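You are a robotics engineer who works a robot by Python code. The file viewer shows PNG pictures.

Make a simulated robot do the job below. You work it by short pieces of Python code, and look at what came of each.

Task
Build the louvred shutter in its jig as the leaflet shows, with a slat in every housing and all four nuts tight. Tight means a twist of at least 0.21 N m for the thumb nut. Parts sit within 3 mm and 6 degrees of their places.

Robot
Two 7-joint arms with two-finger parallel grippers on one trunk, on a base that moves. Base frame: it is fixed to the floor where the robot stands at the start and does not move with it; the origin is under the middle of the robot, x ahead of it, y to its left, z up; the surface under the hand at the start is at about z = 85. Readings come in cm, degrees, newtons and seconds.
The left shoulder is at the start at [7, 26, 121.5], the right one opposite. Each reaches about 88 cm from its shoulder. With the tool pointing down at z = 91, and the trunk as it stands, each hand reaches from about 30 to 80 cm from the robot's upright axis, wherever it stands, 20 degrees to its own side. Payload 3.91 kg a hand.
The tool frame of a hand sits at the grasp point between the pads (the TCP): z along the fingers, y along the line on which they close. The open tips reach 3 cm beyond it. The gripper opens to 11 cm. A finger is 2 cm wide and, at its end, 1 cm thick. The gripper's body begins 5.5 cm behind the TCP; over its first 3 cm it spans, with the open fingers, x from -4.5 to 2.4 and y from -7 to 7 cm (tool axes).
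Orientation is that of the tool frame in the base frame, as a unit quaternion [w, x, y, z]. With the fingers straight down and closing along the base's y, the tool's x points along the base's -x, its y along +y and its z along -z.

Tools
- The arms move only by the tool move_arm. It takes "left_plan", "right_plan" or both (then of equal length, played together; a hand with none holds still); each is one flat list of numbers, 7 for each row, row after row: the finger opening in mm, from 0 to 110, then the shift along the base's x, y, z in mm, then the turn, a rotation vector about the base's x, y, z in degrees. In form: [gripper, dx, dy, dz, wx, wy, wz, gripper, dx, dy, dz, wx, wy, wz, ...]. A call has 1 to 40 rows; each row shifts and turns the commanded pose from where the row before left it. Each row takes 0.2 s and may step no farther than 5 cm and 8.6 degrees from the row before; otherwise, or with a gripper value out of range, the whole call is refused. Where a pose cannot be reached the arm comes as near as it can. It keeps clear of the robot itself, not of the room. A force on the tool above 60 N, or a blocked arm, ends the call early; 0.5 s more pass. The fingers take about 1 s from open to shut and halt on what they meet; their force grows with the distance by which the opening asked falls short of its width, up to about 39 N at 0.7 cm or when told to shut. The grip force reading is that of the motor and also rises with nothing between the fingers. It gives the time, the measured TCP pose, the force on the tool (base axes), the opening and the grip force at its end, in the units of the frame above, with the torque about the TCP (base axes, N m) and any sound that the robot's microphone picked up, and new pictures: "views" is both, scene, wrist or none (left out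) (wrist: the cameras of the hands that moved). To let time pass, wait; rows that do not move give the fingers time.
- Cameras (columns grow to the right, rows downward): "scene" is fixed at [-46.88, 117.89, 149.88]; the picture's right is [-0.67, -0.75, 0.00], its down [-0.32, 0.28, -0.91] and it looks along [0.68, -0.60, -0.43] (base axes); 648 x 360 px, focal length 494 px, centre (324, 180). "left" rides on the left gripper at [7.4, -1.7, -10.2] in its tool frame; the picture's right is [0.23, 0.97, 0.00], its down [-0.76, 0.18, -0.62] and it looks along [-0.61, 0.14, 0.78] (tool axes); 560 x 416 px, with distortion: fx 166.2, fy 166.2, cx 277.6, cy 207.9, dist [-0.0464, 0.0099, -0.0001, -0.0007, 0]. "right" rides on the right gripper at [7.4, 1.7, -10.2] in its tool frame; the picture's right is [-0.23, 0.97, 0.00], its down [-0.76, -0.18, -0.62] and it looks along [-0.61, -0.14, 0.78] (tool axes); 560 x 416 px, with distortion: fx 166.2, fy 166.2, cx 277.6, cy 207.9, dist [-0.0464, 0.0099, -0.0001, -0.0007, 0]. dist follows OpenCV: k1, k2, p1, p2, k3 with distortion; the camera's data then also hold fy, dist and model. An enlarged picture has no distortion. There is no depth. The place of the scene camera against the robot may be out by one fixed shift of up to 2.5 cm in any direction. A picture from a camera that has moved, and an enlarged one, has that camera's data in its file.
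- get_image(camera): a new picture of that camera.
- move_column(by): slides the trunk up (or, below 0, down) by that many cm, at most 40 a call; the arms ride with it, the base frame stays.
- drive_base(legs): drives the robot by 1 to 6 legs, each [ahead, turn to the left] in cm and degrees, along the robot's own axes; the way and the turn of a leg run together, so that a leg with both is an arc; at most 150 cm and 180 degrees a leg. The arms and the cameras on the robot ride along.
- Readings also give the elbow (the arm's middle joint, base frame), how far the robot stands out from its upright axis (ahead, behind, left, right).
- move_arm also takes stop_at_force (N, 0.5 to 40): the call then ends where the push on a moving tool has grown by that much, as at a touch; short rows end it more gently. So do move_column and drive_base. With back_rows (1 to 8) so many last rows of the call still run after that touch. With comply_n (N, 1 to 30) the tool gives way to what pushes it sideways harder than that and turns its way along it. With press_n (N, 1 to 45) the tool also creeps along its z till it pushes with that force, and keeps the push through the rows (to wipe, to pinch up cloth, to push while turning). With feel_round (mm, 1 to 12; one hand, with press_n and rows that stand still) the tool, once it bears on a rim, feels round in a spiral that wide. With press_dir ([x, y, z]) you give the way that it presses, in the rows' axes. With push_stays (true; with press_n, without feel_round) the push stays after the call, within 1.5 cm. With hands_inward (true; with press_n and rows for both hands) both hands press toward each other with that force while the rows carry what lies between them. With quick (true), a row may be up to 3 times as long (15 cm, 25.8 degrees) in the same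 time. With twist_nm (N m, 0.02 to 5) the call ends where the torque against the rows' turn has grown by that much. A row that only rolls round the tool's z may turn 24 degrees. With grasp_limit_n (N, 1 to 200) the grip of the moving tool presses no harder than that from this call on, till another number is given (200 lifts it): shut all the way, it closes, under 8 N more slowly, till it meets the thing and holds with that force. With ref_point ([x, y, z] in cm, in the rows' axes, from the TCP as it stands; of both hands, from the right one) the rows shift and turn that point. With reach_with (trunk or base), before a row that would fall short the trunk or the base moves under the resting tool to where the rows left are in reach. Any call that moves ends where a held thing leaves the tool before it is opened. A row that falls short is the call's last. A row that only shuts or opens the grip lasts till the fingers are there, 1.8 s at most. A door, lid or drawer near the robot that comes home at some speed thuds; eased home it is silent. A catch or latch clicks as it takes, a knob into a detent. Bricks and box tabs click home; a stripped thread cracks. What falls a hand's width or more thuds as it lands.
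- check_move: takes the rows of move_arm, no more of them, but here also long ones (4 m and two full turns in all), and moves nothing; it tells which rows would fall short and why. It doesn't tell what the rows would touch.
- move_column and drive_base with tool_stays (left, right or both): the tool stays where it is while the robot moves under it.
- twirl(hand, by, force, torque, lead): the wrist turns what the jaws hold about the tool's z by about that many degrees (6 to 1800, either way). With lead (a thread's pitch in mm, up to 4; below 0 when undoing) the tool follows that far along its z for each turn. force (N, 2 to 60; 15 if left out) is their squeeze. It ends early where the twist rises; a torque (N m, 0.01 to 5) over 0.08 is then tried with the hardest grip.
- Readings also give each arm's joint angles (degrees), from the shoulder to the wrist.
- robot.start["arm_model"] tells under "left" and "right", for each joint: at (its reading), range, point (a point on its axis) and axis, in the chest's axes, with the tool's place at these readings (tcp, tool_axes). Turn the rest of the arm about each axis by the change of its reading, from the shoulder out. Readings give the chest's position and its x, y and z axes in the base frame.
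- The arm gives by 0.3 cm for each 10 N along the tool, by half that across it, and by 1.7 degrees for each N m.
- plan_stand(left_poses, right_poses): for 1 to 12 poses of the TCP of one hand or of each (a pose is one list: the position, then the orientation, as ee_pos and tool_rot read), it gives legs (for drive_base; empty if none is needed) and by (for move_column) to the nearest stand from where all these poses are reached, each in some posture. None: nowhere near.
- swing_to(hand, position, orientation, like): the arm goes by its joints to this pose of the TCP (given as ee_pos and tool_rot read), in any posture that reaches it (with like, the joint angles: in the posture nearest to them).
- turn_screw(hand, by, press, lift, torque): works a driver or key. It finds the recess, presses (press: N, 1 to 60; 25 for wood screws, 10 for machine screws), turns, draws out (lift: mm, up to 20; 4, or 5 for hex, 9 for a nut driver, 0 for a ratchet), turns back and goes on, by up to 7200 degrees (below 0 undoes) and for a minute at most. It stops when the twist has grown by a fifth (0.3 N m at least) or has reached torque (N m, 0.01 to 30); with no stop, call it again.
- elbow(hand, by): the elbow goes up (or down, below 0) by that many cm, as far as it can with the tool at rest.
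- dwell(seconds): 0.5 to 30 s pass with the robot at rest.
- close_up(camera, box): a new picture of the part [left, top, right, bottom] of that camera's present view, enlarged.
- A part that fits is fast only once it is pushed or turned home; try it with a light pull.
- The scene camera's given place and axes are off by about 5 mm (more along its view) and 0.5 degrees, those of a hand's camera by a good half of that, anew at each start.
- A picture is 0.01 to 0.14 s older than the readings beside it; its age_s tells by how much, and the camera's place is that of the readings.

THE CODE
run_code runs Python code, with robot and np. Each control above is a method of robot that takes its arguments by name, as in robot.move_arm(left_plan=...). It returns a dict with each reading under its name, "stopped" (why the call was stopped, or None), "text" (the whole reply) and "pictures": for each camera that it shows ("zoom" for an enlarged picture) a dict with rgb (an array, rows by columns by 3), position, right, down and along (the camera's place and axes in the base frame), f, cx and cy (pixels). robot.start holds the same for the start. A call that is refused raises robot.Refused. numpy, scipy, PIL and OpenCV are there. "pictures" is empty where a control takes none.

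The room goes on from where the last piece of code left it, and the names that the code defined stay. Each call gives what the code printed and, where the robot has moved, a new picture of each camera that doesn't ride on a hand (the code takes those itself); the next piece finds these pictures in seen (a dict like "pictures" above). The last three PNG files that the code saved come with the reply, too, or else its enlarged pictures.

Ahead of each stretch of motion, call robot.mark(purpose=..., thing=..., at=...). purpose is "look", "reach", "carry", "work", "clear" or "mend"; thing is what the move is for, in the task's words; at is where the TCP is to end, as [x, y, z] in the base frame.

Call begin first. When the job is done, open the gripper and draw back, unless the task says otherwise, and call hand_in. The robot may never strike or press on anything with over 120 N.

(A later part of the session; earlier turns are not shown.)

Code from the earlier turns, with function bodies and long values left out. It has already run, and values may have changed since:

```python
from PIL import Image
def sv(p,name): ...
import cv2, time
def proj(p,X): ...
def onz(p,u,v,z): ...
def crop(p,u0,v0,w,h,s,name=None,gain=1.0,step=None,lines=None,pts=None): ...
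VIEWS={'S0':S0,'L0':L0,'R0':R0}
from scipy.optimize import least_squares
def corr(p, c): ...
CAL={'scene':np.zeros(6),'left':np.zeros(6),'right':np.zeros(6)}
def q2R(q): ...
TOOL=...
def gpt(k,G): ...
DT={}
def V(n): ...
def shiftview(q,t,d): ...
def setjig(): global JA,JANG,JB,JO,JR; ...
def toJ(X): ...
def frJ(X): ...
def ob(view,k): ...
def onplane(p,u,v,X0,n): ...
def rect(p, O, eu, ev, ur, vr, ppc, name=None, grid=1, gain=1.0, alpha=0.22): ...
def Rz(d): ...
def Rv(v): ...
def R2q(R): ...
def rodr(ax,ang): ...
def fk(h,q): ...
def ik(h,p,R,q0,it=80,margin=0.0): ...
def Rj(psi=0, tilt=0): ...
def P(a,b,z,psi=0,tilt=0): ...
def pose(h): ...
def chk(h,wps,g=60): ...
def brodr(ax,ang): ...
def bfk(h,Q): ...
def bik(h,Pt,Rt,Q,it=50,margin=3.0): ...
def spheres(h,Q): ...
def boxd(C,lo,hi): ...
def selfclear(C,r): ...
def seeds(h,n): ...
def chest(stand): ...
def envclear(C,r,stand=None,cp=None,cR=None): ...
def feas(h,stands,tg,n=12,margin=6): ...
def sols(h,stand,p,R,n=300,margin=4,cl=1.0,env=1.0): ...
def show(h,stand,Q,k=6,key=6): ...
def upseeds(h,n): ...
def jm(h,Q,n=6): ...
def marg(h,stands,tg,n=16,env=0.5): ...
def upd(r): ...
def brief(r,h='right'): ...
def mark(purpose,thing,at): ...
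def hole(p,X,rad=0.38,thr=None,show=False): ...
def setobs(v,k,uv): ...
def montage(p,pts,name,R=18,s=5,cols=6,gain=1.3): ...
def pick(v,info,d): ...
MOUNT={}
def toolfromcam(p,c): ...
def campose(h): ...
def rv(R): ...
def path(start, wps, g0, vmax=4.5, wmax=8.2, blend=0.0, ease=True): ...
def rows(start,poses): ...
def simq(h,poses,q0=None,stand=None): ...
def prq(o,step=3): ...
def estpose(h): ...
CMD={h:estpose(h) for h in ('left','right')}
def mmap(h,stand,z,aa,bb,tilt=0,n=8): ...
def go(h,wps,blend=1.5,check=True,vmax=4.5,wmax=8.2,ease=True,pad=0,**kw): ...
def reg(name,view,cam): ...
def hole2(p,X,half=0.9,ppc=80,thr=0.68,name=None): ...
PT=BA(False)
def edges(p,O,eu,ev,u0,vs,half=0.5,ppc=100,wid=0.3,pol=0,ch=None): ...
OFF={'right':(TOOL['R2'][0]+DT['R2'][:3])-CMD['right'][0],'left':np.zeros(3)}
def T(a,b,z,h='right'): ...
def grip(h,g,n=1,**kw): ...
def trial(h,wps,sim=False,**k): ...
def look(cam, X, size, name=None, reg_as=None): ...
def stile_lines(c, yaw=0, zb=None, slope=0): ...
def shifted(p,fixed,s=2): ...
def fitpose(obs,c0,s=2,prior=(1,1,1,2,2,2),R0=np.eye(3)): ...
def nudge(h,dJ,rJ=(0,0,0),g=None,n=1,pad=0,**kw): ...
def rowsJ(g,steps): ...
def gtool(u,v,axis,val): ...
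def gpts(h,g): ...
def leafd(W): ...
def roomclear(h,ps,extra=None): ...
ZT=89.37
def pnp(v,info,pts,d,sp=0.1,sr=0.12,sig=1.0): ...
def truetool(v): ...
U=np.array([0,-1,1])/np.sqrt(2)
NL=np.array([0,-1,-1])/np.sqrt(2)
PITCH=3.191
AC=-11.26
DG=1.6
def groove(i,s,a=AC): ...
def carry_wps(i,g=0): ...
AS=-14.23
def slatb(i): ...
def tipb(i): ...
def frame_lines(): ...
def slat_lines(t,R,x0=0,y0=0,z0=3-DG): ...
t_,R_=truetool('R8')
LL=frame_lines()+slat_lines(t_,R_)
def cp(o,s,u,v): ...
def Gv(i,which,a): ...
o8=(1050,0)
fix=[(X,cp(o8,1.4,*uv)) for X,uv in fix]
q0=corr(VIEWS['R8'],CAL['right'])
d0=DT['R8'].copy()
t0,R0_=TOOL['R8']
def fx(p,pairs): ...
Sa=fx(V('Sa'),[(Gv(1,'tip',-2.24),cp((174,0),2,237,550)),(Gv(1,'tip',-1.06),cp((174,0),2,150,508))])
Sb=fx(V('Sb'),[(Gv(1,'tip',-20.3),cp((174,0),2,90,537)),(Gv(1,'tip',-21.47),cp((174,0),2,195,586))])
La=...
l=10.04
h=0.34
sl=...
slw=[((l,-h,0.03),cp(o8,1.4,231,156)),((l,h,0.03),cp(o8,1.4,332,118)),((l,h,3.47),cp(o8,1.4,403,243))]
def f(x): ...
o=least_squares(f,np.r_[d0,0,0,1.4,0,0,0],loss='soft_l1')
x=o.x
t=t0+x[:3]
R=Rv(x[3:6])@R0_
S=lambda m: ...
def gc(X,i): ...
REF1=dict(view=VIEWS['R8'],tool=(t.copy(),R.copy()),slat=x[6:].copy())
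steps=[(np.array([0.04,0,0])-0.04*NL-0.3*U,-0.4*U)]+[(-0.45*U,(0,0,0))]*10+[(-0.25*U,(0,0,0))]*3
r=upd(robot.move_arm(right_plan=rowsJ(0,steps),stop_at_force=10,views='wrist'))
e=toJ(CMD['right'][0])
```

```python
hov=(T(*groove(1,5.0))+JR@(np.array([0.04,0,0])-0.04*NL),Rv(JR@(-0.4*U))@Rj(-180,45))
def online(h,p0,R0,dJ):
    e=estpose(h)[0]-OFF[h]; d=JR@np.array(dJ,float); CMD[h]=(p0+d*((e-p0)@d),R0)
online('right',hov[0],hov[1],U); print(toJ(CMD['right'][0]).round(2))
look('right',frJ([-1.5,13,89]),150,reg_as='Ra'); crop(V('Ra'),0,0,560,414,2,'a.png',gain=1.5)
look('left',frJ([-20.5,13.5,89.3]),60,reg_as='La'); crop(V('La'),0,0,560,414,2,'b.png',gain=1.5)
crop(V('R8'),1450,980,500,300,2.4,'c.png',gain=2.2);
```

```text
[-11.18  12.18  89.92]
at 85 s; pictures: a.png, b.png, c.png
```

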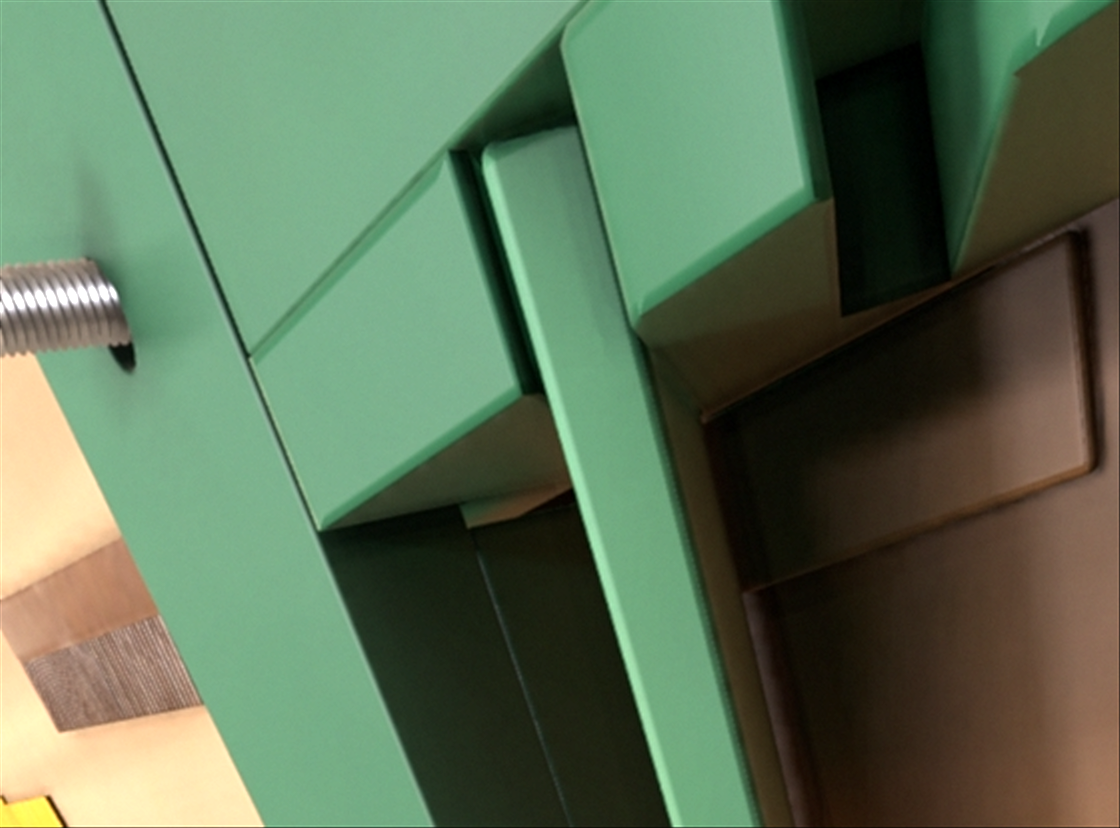

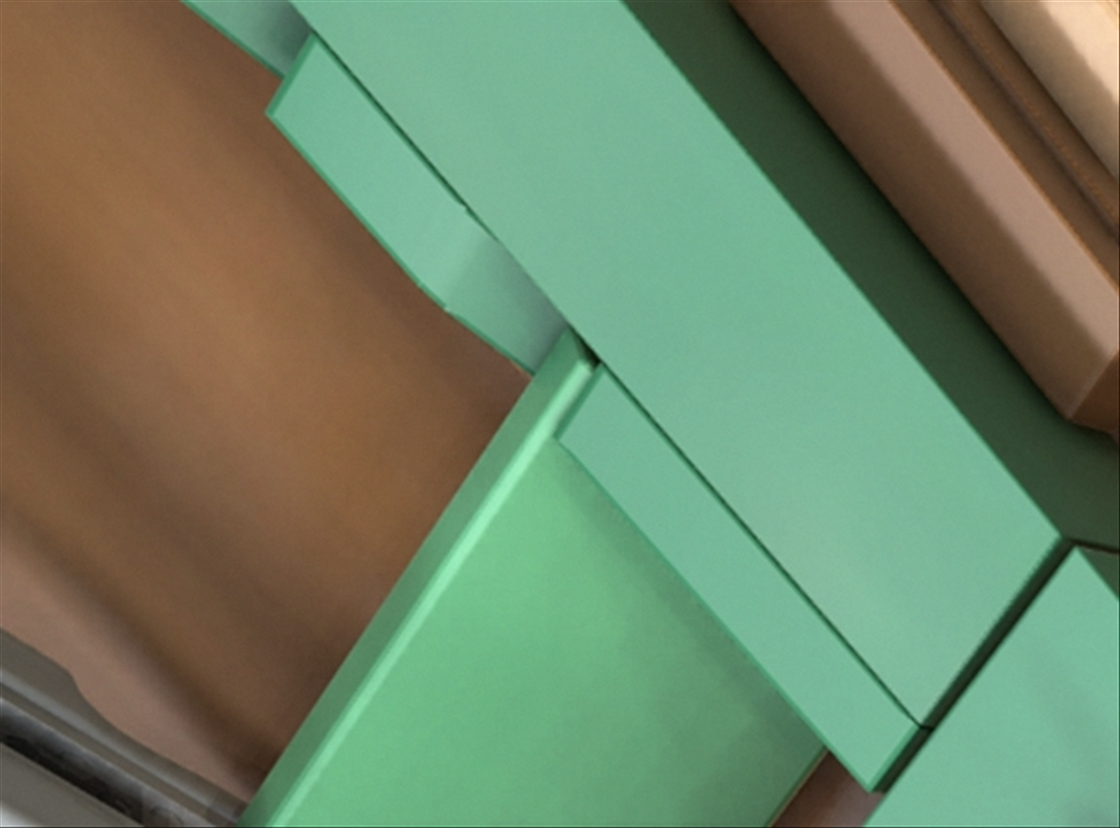

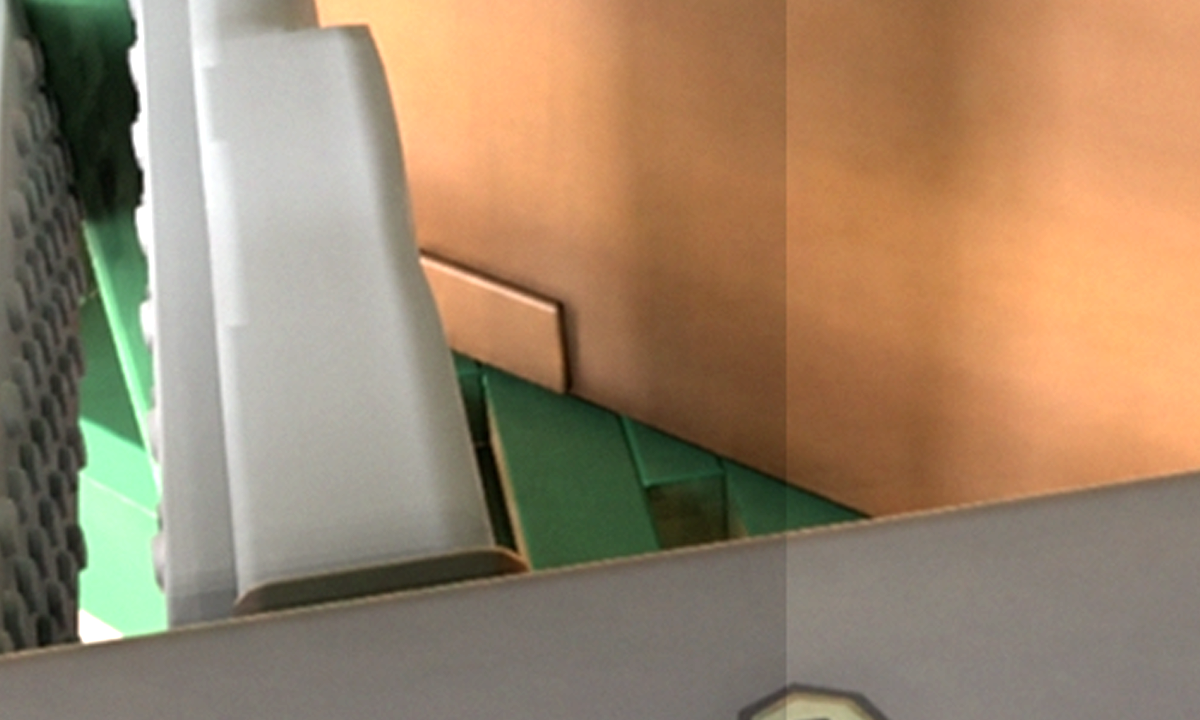

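```python
RV=REF1['view']
def grab(boxes):
    out=np.zeros(RV['rgb'].shape,np.uint8)
    for bx in boxes:
        p=robot.close_up(camera='right',box=bx)['pictures']['zoom']; s=RV['f']/p['f']; M=np.array([[s,0,RV['cx']-s*p['cx']],[0,s,RV['cy']-s*p['cy']]])
        im=cv2.warpAffine(np.asarray(p['rgb']).astype(np.uint8),M,out.shape[1::-1],flags=cv2.INTER_CUBIC); m=cv2.warpAffine(np.ones(p['rgb'].shape[:2],np.uint8),M,out.shape[1::-1],flags=cv2.INTER_NEAREST)>0; out[m]=im[m]
    return dict(RV,rgb=out,position=p['position'],right=p['right'],down=p['down'],along=p['along'])
def camfromtool(t,R,c='right'):
    Rm=R@MOUNT[c][1]; return corr(dict(RV,position=t+R@MOUNT[c][0],right=Rm[:,0],down=Rm[:,1],along=Rm[:,2]),CAL[c])
def feat(im):
    g=np.log(cv2.GaussianBlur(im.astype(np.float32),(0,0),1.2)+12); return (g-cv2.GaussianBlur(g,(0,0),9))[...,:2].copy()
def match(A,B,c,half,pred=None,srch=30):
    hx,hy=half; x0,y0=int(c[0]),int(c[1]); p=np.array(c if pred is None else pred); xs,ys=int(p[0]),int(p[1])
    ty0=max(4,y0-hy); Tm=A[ty0:y0+hy+1,x0-hx:x0+hx+1]; sy0=max(0,ys-(y0-ty0)-srch); Sm=B[sy0:ys+hy+srch+1,xs-hx-srch:xs+hx+srch+1]
    Mx=cv2.matchTemplate(Sm,Tm,cv2.TM_CCOEFF_NORMED); j,i=np.unravel_index(Mx.argmax(),Mx.shape); dx=dy=0
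    if 0<i<Mx.shape[1]-1: dx=0.5*(Mx[j,i-1]-Mx[j,i+1])/(Mx[j,i-1]-2*Mx[j,i]+Mx[j,i+1])
    if 0<j<Mx.shape[0]-1: dy=0.5*(Mx[j-1,i]-Mx[j+1,i])/(Mx[j-1,i]-2*Mx[j,i]+Mx[j+1,i])
    return np.array([xs-hx-srch+i+dx+hx,sy0+j+dy+(y0-ty0)])+(np.array(c)-[x0,y0]),float(Mx.max())
FA=feat(RV['rgb']); qref=camfromtool(*REF1['tool'])
TM=[]
for c,half,a in [((1451,95),(22,22),-1.06),((1475,244),(22,20),-2.24),((1495,162),(42,22),-1.06),((1508,266),(42,14),-2.24),((1699,127),(24,24),-2.24),((1384,294),(16,22),-2.24),((1538,40),(20,22),-1.06),((1561,199),(20,22),-2.24),((1728,1172),(34,22),-20.3)]:
    TM.append((c,half,onplane(qref,c[0],c[1],frJ([a,0,0]),JA)))
sx=REF1['slat']; cS=(1254,103); Xs=onplane(qref,*cS,REF1['tool'][0]+REF1['tool'][1][:,2]*sx[2],REF1['tool'][1][:,2]); mS=REF1['tool'][1].T@(Xs-REF1['tool'][0])
def measure(i,name='a.png',use=None):
    v=grab([[215,0,335,89],[290,185,380,252]]); FB=feat(v['rgb']); t0,R0=estpose('right'); t0=t0+JR@BIAS; obs=[];sc=[]
    for k,(c,half,X) in enumerate(TM):
        if use is not None and k not in use: continue
        X2=X-JB*PITCH*(i-1); uv,s=match(FA,FB,c,half,proj(camfromtool(t0,R0),X2)[0],srch=22); sc.append(round(s,2))
        if s>0.55: obs.append((X2,uv))
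    def f(x):
        q=camfromtool(t0+x[:3],Rv(x[3:])@R0); return np.concatenate([(proj(q,X)[0]-uv)/0.8 for X,uv in obs]+[x/[.1,.1,.1,.15,.15,.15]])
    o=least_squares(f,np.zeros(6),loss='soft_l1'); t,R=t0+o.x[:3],Rv(o.x[3:])@R0; q=camfromtool(t,R)
    uv,s=match(FA,FB,cS,(52,30),srch=35); dm=R.T@(onplane(q,*uv,t+R[:,2]*sx[2],R[:,2])-t)-mS
    S=lambda m,k: gc(toJ(t+R@(sx[:3]+[dm[0],dm[1]*k,0]+Rv(sx[3:])@np.array(m))),i)
    far,near=S((10.08,0,3.5),1),S((-10.08,0,3.5),0)
    print('scores',sc,'slat',round(s,2),'res',np.abs(o.fun[:-6]).max().round(1),'dtool',(o.x[:3]@JR).round(2),(o.x[3:]@JR).round(2),'slat shift',dm.round(2)); print(' far',far.round(2),'near',near.round(2),'true-cmd',((t-CMD['right'][0])@JR).round(2))
    sh=dict(v,**{k:q[k] for k in('position','right','down','along')})
    if name: crop(sh,1130,0,620,340,1.5,name,gain=1.3,pts=[X for X,uv in obs])
    return far,near,t,R
BIAS=np.array([-0.12,0.02,-0.05])
OFFP=JR@np.array([-0.04,0.05,0.08]); OFFH=JR@np.array([-0.08,0.09,0.1]); YAWH=-0.3
def fetch(i):
    # let go of slat i-1, take slat i and bring it to its housing
    p0,R0=CMD['right']; b=slatb(i); P_=lambda a,b_,z: frJ([a,b_,z])-OFFP; u=JR@U
    mark('clear','slat %d'%(i-1),p0+3.6*u); grip('right',19)
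    mark('reach','slat %d'%i,frJ([AS,b,90.35]))
    b0=toJ(p0)[1]-2.5; bm=b0-0.4*(b0-b-3)
    w=[(p0+3.8*u,R0,19,2.2),(P_(-11.8,bm,94.2),Rj(-180,27),20),(P_(AS,b+2.0,93.7),Rj(-180,0),20),(P_(AS,b,93.0),Rj(-180),20,1.5),(P_(AS+0.03,b,90.43),Rj(-180),20,1.5)]
    r=go('right',w,blend=0.35,vmax=4.5)
    if r is None or r['stopped']: return False
    r=grip('right',0)
    if not 0.55<r['right_gripper_width']<0.85: return False
    mark('carry','slat %d'%i,frJ(groove(i,0)))
    h=groove(i,5.0); Rh=Rv(JR@(YAWH*U))@Rj(-180,45); H_=lambda a,b_,z: frJ([a,b_,z])-OFFH
    w=[(P_(AS,b,92.8),Rj(-180),0,1.8),(P_(AC-0.4,min(b+5,-26.5),94.9),Rj(-180,min(22,45*5/(h[1]-b))),0)]
    bt=max(h[1]-6,-22) if h[1]>-14 else h[1]-2.5
    w+=[(H_(AC,bt,94.9),Rh,0),(H_(*h),Rh,0,2.8)]
    r=go('right',w,blend=0.7,vmax=4.2)
    return r is not None and not r['stopped']
def insert(i,far,near,s_end=0.0):
    global OFFH,YAWH
    da=-11.27-(far[0]+near[0])/2; dn=-(far[1]+near[1])/2; th=np.degrees((far[1]-near[1])/20.16); s=(far[2]+near[2])/2
    print('corr a %.2f n %.2f turn %.2f s %.2f'%(da,dn,th,s)); c=np.array([da,0,0])+dn*NL
    p0,R0=CMD['right'][0]+JR@c,Rv(JR@(th*U))@CMD['right'][1]; L=s-s_end
    n=int(np.ceil((L-0.6)/0.45)); steps=[(c-0.3*U,th*U)]+[(-(L-0.6)/n*U,(0,0,0))]*n+[(-0.25*U,(0,0,0))]*(3 if s_end==0 else 1)
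    r=upd(robot.move_arm(right_plan=rowsJ(0,steps),stop_at_force=10)); brief(r)
    if r['stopped']: OFF['right']=JR@np.array([0,0,0]); online('right',p0,R0,U)
    else: CMD['right']=(p0+JR@sum(d for d,_ in steps[1:])-JR@(0.3*U),R0)
    left=s-(p0-CMD['right'][0])@(JR@U); print('s left %.2f'%left); OFFH=OFFH-0.5*JR@c; YAWH+=0.5*th
    return left
if fetch(2): far,near,t,R=measure(2)
```

```text
stopped: None | t 86.2 | J [-11.23  12.37  89.77] F [-0.1, -0.8, 0.8] T [-0.02, -0.04, 0.02] w 1.88 gf 0.0 q [46.0, 36.0, -103.8, 101.8, 4.2, -34.7, -26.6]
stopped: None | t 89.8 | J [-14.19 -35.27  90.16] F [0.3, -0.1, 1.2] T [0.01, -0.03, 0.05] w 1.97 gf 0.1 q [35.3, 78.3, -122.7, 128.6, -5.0, -47.9, -35.1]
right joints allow a turn about the tool's z of: [200.0, -130.0]
stopped: None | t 90.6 | J [-14.22 -35.46  90.34] F [0.6, -3.8, 0.3] T [-0.13, 0.01, 0.04] w 0.69 gf 39.1 q [35.3, 78.2, -122.7, 128.5, -5.3, -48.0, -35.0]
stopped: None | t 94.0 | J [-11.22   5.43  93.32] F [0.0, -0.2, 0.2] T [0.01, 0.0, -0.03] w 0.68 gf 39.0 q [43.7, 46.7, -103.7, 115.2, 7.5, -37.7, -32.5]
right joints allow a turn about the tool's z of: [210.0, -150.0]
scores [0.99, 0.96, 0.9, 0.88, 0.9, 0.77, 0.99, 0.86, 0.95] slat 0.99 res 33.6 dtool [0.07 0.08 0.07] [-0.2  -0.17  0.26] slat shift [-0.05 -0.   -0.  ]
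 far [-1.22  0.16  4.97] near [-21.38   0.19   5.03] true-cmd [-0.14  0.12 -0.08]
at 94 s; pictures: scene, a.png
```

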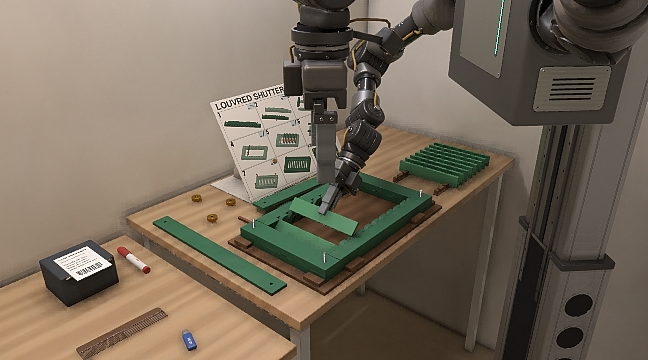

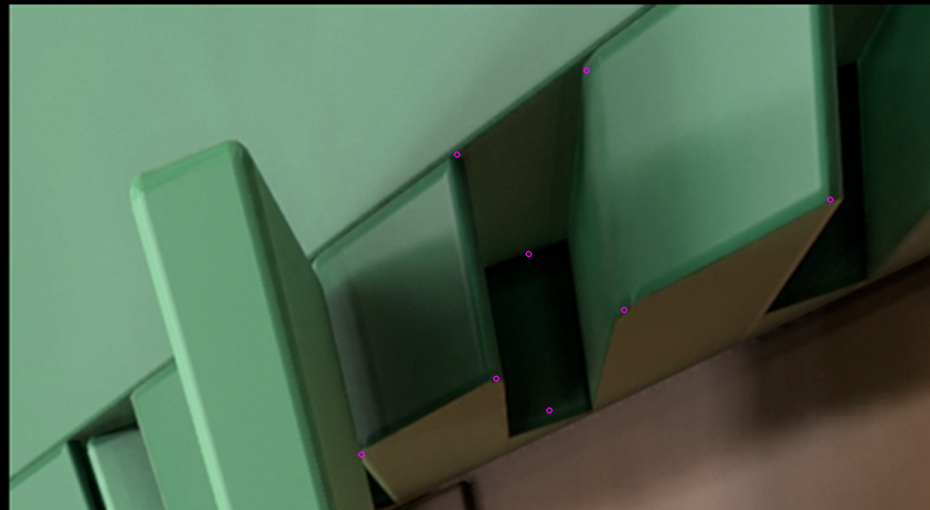

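```python
USE=[0,1,2,3,4,6,7,8]
far,near,t,R=measure(2,name=None,use=USE)
left=insert(2,far,near)
OFFP=JR@np.array([-0.04,0.15,0.05]); BIAS=np.array([-0.08,0.05,0.0])
look('scene',frJ([-11,10,89]),130,reg_as='Sa'); crop(V('Sa'),0,0,648,360,1.5,'c.png',gain=1.3);
```

```text
scores [0.99, 0.95, 0.9, 0.88, 0.9, 0.99, 0.86, 0.95] slat 0.99 res 1.5 dtool [0.07 0.08 0.08] [-0.18 -0.17  0.24] slat shift [-0.05 -0.   -0.  ]
 far [-1.22  0.15  4.97] near [-21.38   0.18   5.03] true-cmd [-0.14  0.12 -0.08]
corr a 0.03 n -0.17 turn -0.07 s 5.00
stopped: stopped in row 14 (right hand): the force on the tool changed by as much as was asked; the commanded pose now lies on the row's line, as far along as the tool got | t 97.5 | J [-11.25   9.08  90.02] F [0.6, -3.6, -0.9] T [-0.08, -0.01, 0.17] w 0.69 gf 39.1 q [43.8, 40.1, -103.6, 105.7, 6.3, -34.8, -30.1]
s left -0.01
at 98 s; pictures: scene, c.png
```

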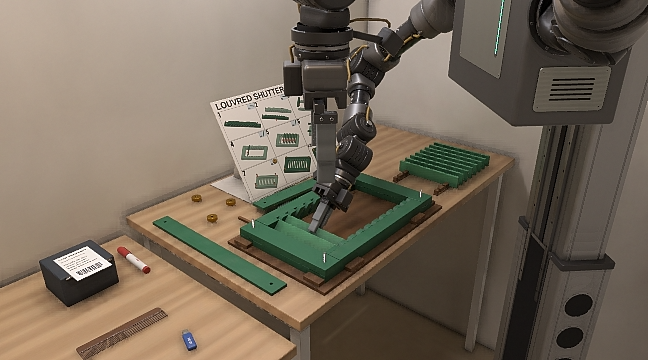

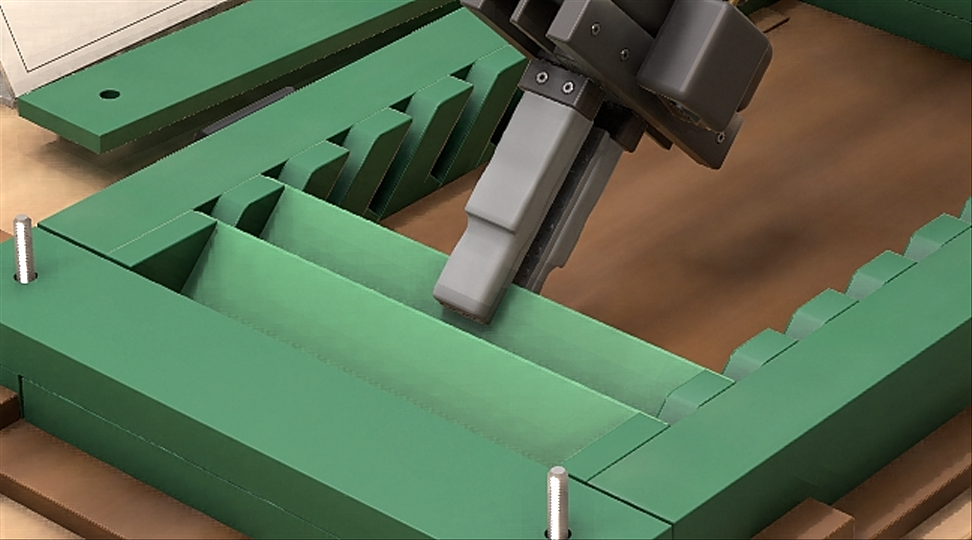

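```python
def cycle(i):
    if not fetch(i): print('fetch failed',i); return False
    far,near,t,R=measure(i,name='a.png',use=USE)
    if abs(far[0]+1.19)>0.4 or abs(far[1])>0.4 or abs(near[1])>0.4 or abs(far[2]-5)>0.5: print('odd measure'); return False
    left=insert(i,far-[0,0.02,0],near-[0,0.06,0])
    return abs(left)<0.3
ok=cycle(3); print(ok)
look('scene',frJ([-11,8,89]),130,reg_as='Sa'); crop(V('Sa'),0,0,648,360,1.5,'c.png',gain=1.3);
```

```text
stopped: None | t 98.4 | J [-11.23   9.4   89.93] F [1.1, 0.1, 0.4] T [0.03, 0.01, 0.01] w 1.87 gf 0.1 q [43.8, 40.0, -103.6, 105.6, 6.3, -34.7, -30.1]
stopped: None | t 102.0 | J [-14.26 -38.51  90.03] F [0.5, -0.8, 0.1] T [0.0, 0.02, 0.01] w 1.99 gf 0.0 q [28.5, 81.6, -121.5, 126.3, 4.2, -43.4, -43.6]
right joints allow a turn about the tool's z of: [210.0, -130.0]
stopped: None | t 102.8 | J [-14.23 -38.56  90.01] F [-0.2, -0.7, 0.2] T [-0.04, -0.04, 0.06] w 0.69 gf 39.4 q [29.1, 81.6, -121.3, 126.3, 2.3, -43.4, -42.4]
stopped: None | t 106.1 | J [-11.15   2.6   93.36] F [-0.2, -0.4, 0.2] T [0.0, 0.04, -0.01] w 0.69 gf 38.3 q [41.7, 50.5, -104.5, 117.7, 10.6, -36.5, -36.0]
right joints allow a turn about the tool's z of: [210.0, -140.0]
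scores [0.99, 0.99, 0.98, 0.93, 0.99, 0.99, 0.97, 0.88] slat 0.98 res 1.0 dtool [ 0.1  -0.07  0.03] [ 0.06 -0.01  0.2 ] slat shift [ 0.01 -0.04 -0.  ]
 far [-1.01 -0.06  4.9 ] near [-21.17  -0.02   4.96] true-cmd [-0.    0.23 -0.06]
corr a -0.18 n 0.08 turn -0.00 s 4.93
stopped: stopped in row 10 (right hand): the force on the tool changed by as much as was asked; the commanded pose now lies on the row's line, as far along as the tool got | t 108.6 | J [-11.35   4.81  91.2 ] F [0.1, 0.6, 4.0] T [0.05, 0.22, 0.07] w 0.69 gf 38.6 q [41.8, 46.3, -104.9, 112.0, 10.5, -34.2, -34.0]
s left 1.58
False
at 109 s; pictures: scene, a.png, c.png
```

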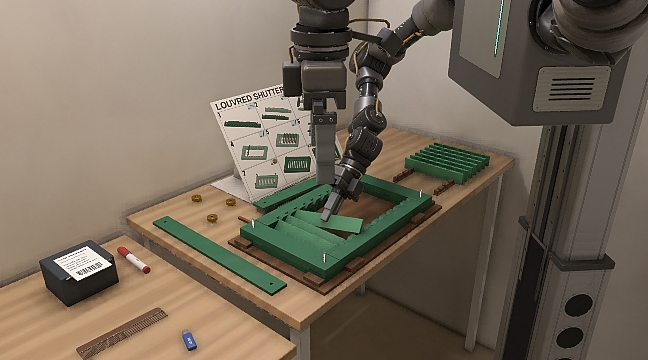

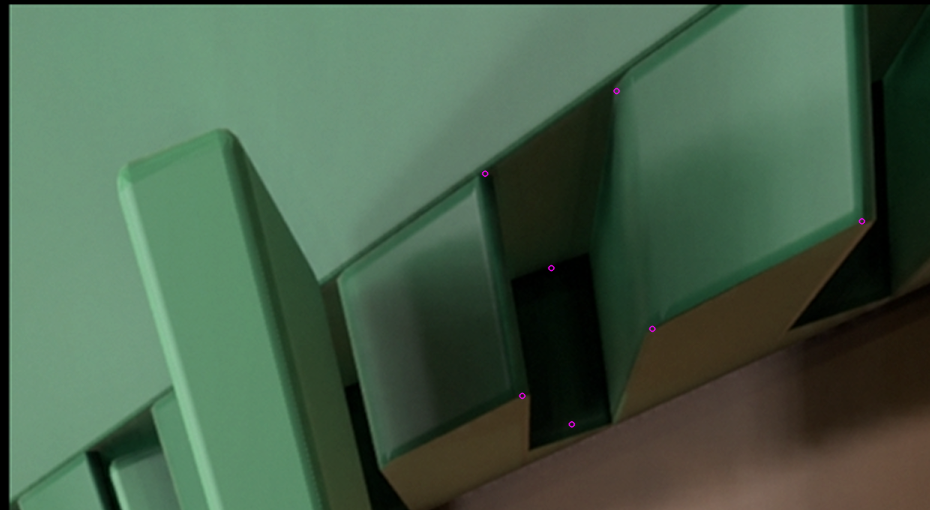

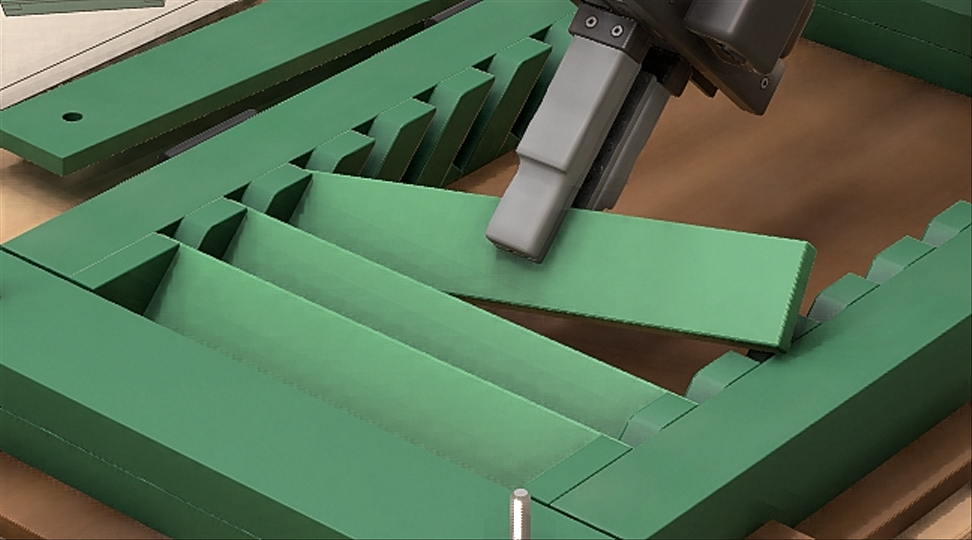

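```python
look('scene',frJ([-11,6,90]),100,reg_as='Sa')
def splane(i,off): return frJ(np.array([0,15.70-PITCH*(i-1),86.52])+NL*off)
def srect(p,i,off,name=None,ar=(1,-23),sr=(10,-1),ppc=50,**k): return rect(p,splane(i,off),JA,JR@U,ar,sr,ppc,name,**k)
A=srect(V('Sa'),3,-0.37,gain=1.3)
look('left',frJ([-15,5,90]),150,reg_as='La'); B=srect(V('La'),3,-0.37,gain=1.3)
Image.fromarray(np.vstack([A,B])).save('a.png')
look('right',frJ([-1.5,7,89]),170,reg_as='Ra'); crop(V('Ra'),0,0,560,414,1.6,'b.png',gain=1.5)
e=estpose('right'); print(gc(toJ(e[0]),3).round(2),gc(toJ(CMD['right'][0]),3).round(2),(JR.T@rv(e[1]@CMD['right'][1].T)).round(2))
```

```text
[-11.37  -0.12   6.54] [-11.34   0.13   6.54] [0.3  0.68 0.09]
at 109 s; pictures: a.png, b.png
```

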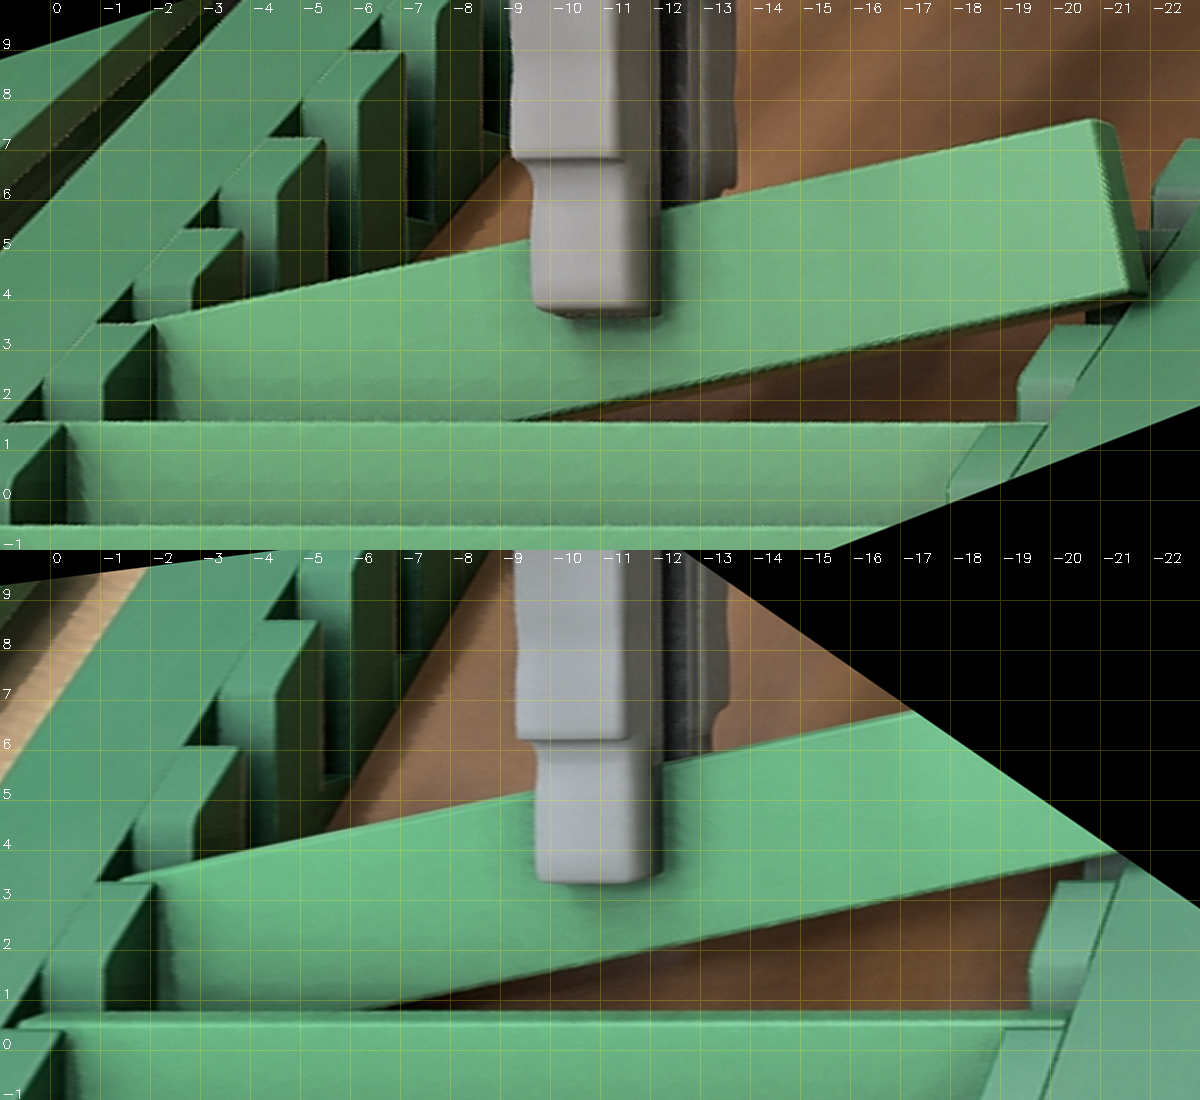

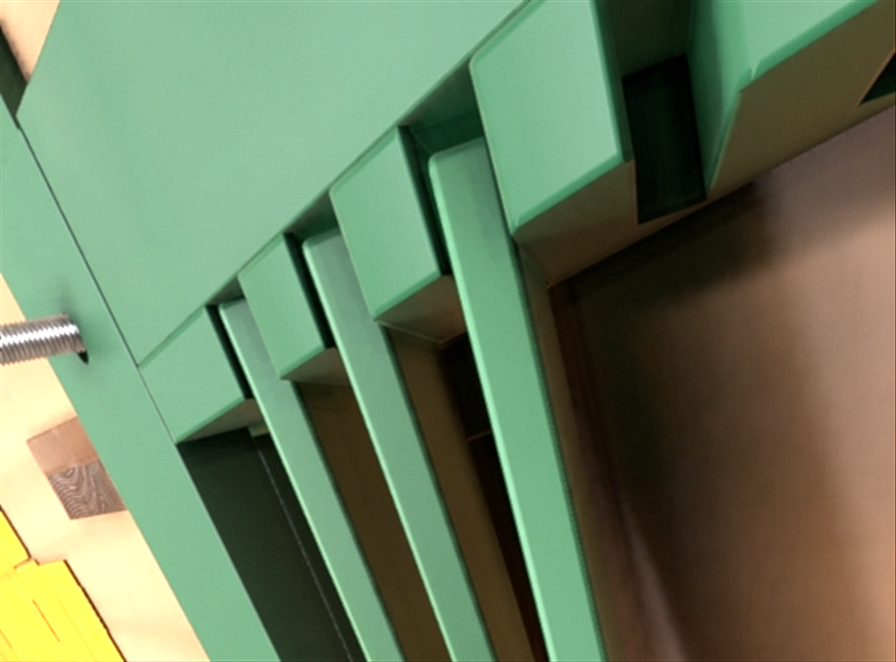

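```python
mark('mend','slat 3',frJ(groove(3,0)))
e=estpose('right'); CMD['right']=(e[0],CMD['right'][1]); rel=np.array([10.21,2.39]); prev=np.array([-21.58,4.15])+rel; steps=[]
for k in range(1,6):
    th=np.radians(12.2*k/5); c_,s_=np.cos(th),np.sin(th); piv=np.array([-21.58+0.27*(k/5)**2,4.15+0.7*k/5]); cur=piv+np.array([c_*rel[0]-s_*rel[1],s_*rel[0]+c_*rel[1]])
    d=cur-prev; prev=cur; steps.append((np.array([d[0],0,0])+d[1]*U,2.44*NL))
rw=rowsJ(0,steps); print(robot.check_move(right_plan=rw)['text'])
r=upd(robot.move_arm(right_plan=rw)); brief(r)
CMD['right']=(CMD['right'][0]+JR@sum(d for d,_ in steps),Rv(JR@(12.2*NL))@CMD['right'][1])
look('scene',frJ([-11,6,90]),100,reg_as='Sa'); A=srect(V('Sa'),3,-0.37,gain=1.3,sr=(10,2))
look('left',frJ([-15,5,90]),190,reg_as='La'); B=srect(V('La'),3,-0.37,gain=1.3,sr=(10,2))
Image.fromarray(np.vstack([A,B])).save('a.png')
look('right',frJ([-1.5,5,90]),170,reg_as='Ra'); crop(V('Ra'),0,0,560,414,1.6,'b.png',gain=1.5)
e=estpose('right'); print(gc(toJ(e[0]),3).round(2),gc(toJ(CMD['right'][0]),3).round(2),(JR.T@rv(e[1]@CMD['right'][1].T)).round(2))
```

```text
every row is in reach
stopped: None | t 110.0 | J [-11.75   2.64  93.07] F [0.5, 0.2, 0.7] T [0.02, 0.02, -0.03] w 0.69 gf 38.6 q [32.7, 45.0, -103.7, 119.0, 34.6, -49.9, -57.1]
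[-11.7    0.06   9.34] [-11.84  -0.12   9.35] [-0.18  0.2  -0.03]
at 110 s; pictures: scene, a.png, b.png
```

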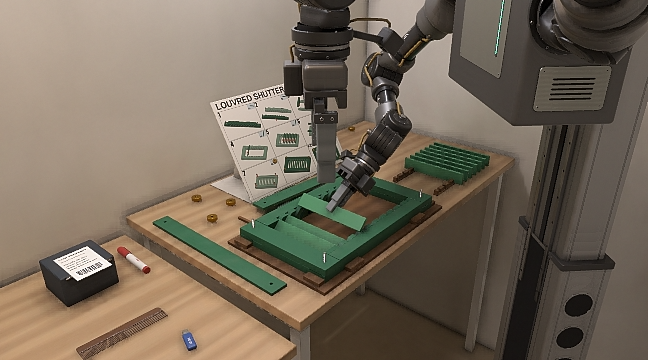

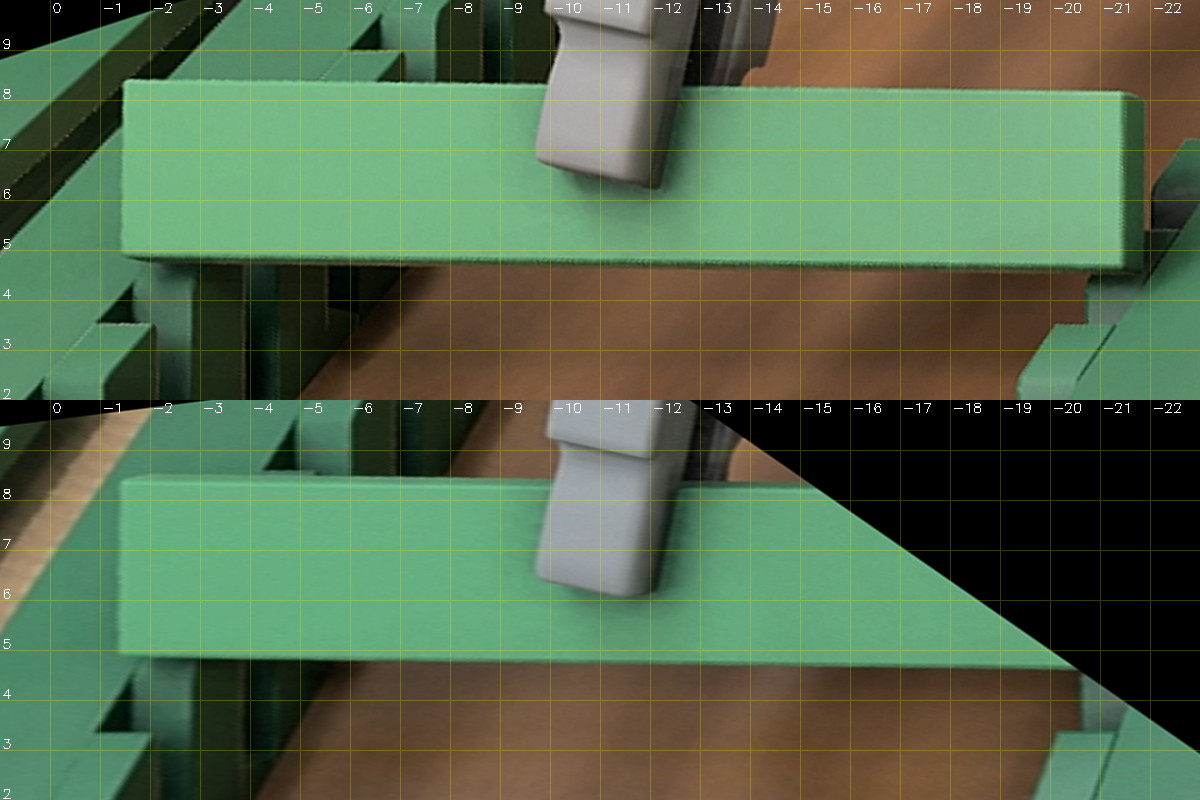

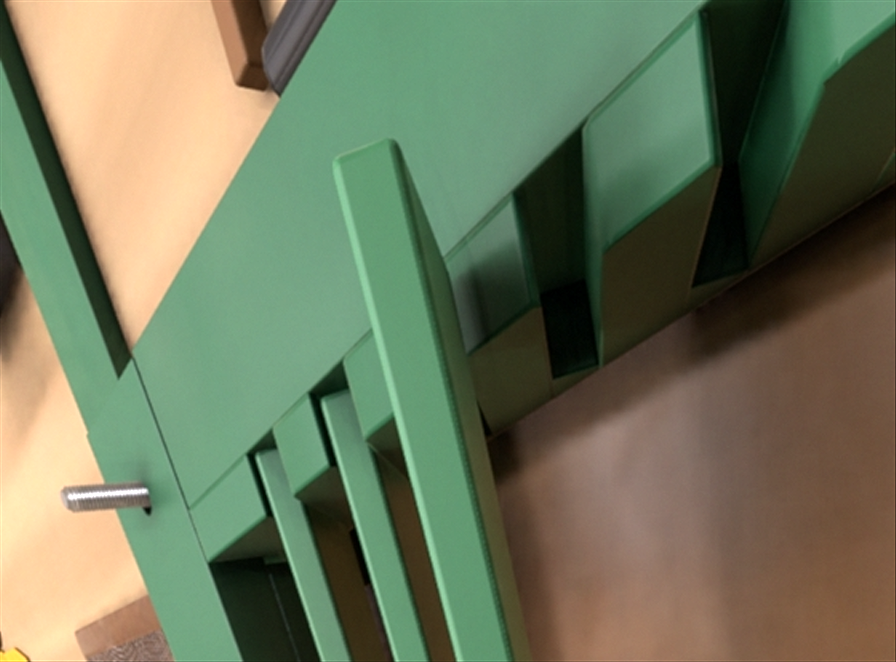

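```python
def slatfit(i,view,fixw,slw,scn,x0,linesw=()):
    q0=corr(VIEWS[view],CAL['right']); d0=DT[view].copy(); t0,R0=TOOL[view]; Rs0=Rj(-180,45)
    def f(x):
        q=shiftview(q0,t0,x[:6]); S=lambda m: frJ(x[6:9])+Rv(JR@x[9:12])@Rs0@np.array(m)
        r=[(proj(q,X)[0]-uv)/1.0 for X,uv in fixw]+[(proj(q,S(m))[0]-uv)/1.0 for m,uv in slw]+[(proj(p,S(m))[0]-uv)/1.2 for p,m,uv in scn]
        for (m1,m2),uv in linesw:
            a_,b_=proj(q,S(m1))[0],proj(q,S(m2))[0]; d=(b_-a_)/np.linalg.norm(b_-a_); r.append([((uv-a_)@[-d[1],d[0]])/0.7])
        return np.concatenate(r+[(x[:6]-d0)/[.12,.12,.12,.2,.2,.2],x[9:12]/[.3,1,1]])
    o=least_squares(f,np.r_[d0,x0,0,0,0],loss='soft_l1'); x=o.x; print('dtool',((x[:6]-d0)[:3]@JR).round(2),((x[:6]-d0)[3:]@JR).round(2),'rot',x[9:].round(2)); print(o.fun[:-9].round(1).tolist())
    S=lambda m: gc(toJ(frJ(x[6:9])+Rv(JR@x[9:12])@Rs0@np.array(m)),i); far,near=S((10.08,0,3.5)),S((-10.08,0,3.5)); print('far',far.round(2),'near',near.round(2)); return far,near
c16=lambda u,v: np.array([u,v])/1.6
fixw=[(Gv(4,'tip',-2.24),c16(535,305)),(Gv(4,'tip',-1.06),c16(512,194)),(Gv(5,'tip',-2.24),c16(715,166)),(Gv(4,'bu',-2.24),c16(553,378)),(Gv(4,'bl',-2.24),c16(598,365)),(Gv(5,'bu',-2.24),c16(692,287)),(Gv(5,'bl',-2.24),c16(747,269)),(PT['TLn'],c16(209,560)),(frJ([-1.06,17.46,ZT]),c16(189,510))]
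slw=[((l,-h,0.03),c16(333,158)),((l,h,0.03),c16(393,138))]
lw=[(((l,-h,0.03),(0,-h,0.03)),c16(345,222)),(((l,-h,0.03),(0,-h,0.03)),c16(455,658)),(((l,h,3.47),(0,h,3.47)),c16(481,405)),(((l,h,3.47),(0,h,3.47)),c16(527,658))]
Sa=dict(V('Sa')); 
def sp_(p,a,s): return proj(p,splane(3,-0.37)+JA*a+JR@U*s)[0]
scn=[(Sa,(l,-0.37,0.03),sp_(Sa,-1.49,8.38)),(Sa,(l,-0.37,3.47),sp_(Sa,-1.46,4.88)),(Sa,(-l,-0.37,0.03),sp_(Sa,-21.46,8.14)),(Sa,(-l,-0.37,3.47),sp_(Sa,-21.43,4.64))]
far,near=slatfit(3,'Ra',fixw,slw,scn,np.array([AC,15.7-2*PITCH,86.52])+8.3*U,lw)
```

```text
dtool [-0.09 -0.03 -0.19] [ 0.31 -0.02  0.31] rot [-0.23 -0.15 -0.93]
[-0.7, 0.4, 0.6, -0.6, 0.5, -2.2, -0.1, 0.7, -0.3, 0.4, -0.1, 0.0, -0.5, 0.8, -0.4, 0.3, 0.5, -1.0, -0.5, 0.7, -1.4, -0.0, 0.0, 0.4, 0.6, -0.8, -0.9, -0.0, -0.4, -1.3, 2.4, 1.1, -6.1, 0.7]
far [-1.23  0.26  4.94] near [-21.39   0.06   4.67]
at 110 s; pictures: none, as the robot has not moved
```

```python
def insert(i,far,near,fstop=2.5,pitch=False,atgt=-11.24):
    global OFFH,YAWH
    da=atgt-(far[0]+near[0])/2; dn=-(far[1]+near[1])/2; th=np.degrees((far[1]-near[1])/20.16); s=(far[2]+near[2])/2
    ph=-np.degrees((far[2]-near[2])/20.16) if pitch else 0.; da-=np.radians(ph)*4.7
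    print('corr a %.2f n %.2f turn %.2f pitch %.2f s %.2f'%(da,dn,th,ph,s)); c=np.array([da,0,0])+dn*NL; w_=th*U+ph*NL
    e0=estpose('right')[0]; p0,R0=CMD['right'][0]+JR@c,Rv(JR@w_)@CMD['right'][1]
    n=int(np.ceil((s-0.45)/0.45)); steps=[(c-0.15*U,w_)]+[(-(s-0.45)/n*U,(0,0,0))]*n+[(-0.25*U,(0,0,0))]*3
    r=upd(robot.move_arm(right_plan=rowsJ(0,steps),stop_at_force=fstop)); brief(r)
    went=(e0-estpose('right')[0])@(JR@U); CMD['right']=(p0-JR@U*went,R0); left=s-went; print('s left %.2f'%left)
    if not pitch: OFFH=OFFH-0.5*JR@c; YAWH+=0.5*th
    return left
mark('carry','slat 3',frJ(groove(3,0)))
left=insert(3,far-[0,0.04,0],near-[0,0.04,0],pitch=True,atgt=-11.23)
look('scene',frJ([-11,6,89]),100,reg_as='Sa'); srect(V('Sa'),3,-0.37,'a.png',gain=1.3,sr=(9,0));
```

```text
corr a 0.14 n -0.12 turn 0.55 pitch -0.77 s 4.80
stopped: stopped in row 14 (right hand): the force on the tool changed by as much as was asked; the commanded pose now lies on the row's line, as far along as the tool got | t 113.4 | J [-11.82   6.13  89.63] F [0.7, -0.1, 0.0] T [0.07, -0.01, -0.07] w 0.68 gf 39.4 q [33.8, 39.8, -102.4, 109.6, 27.6, -46.9, -50.3]
s left 0.01
at 113 s; pictures: scene, a.png
```

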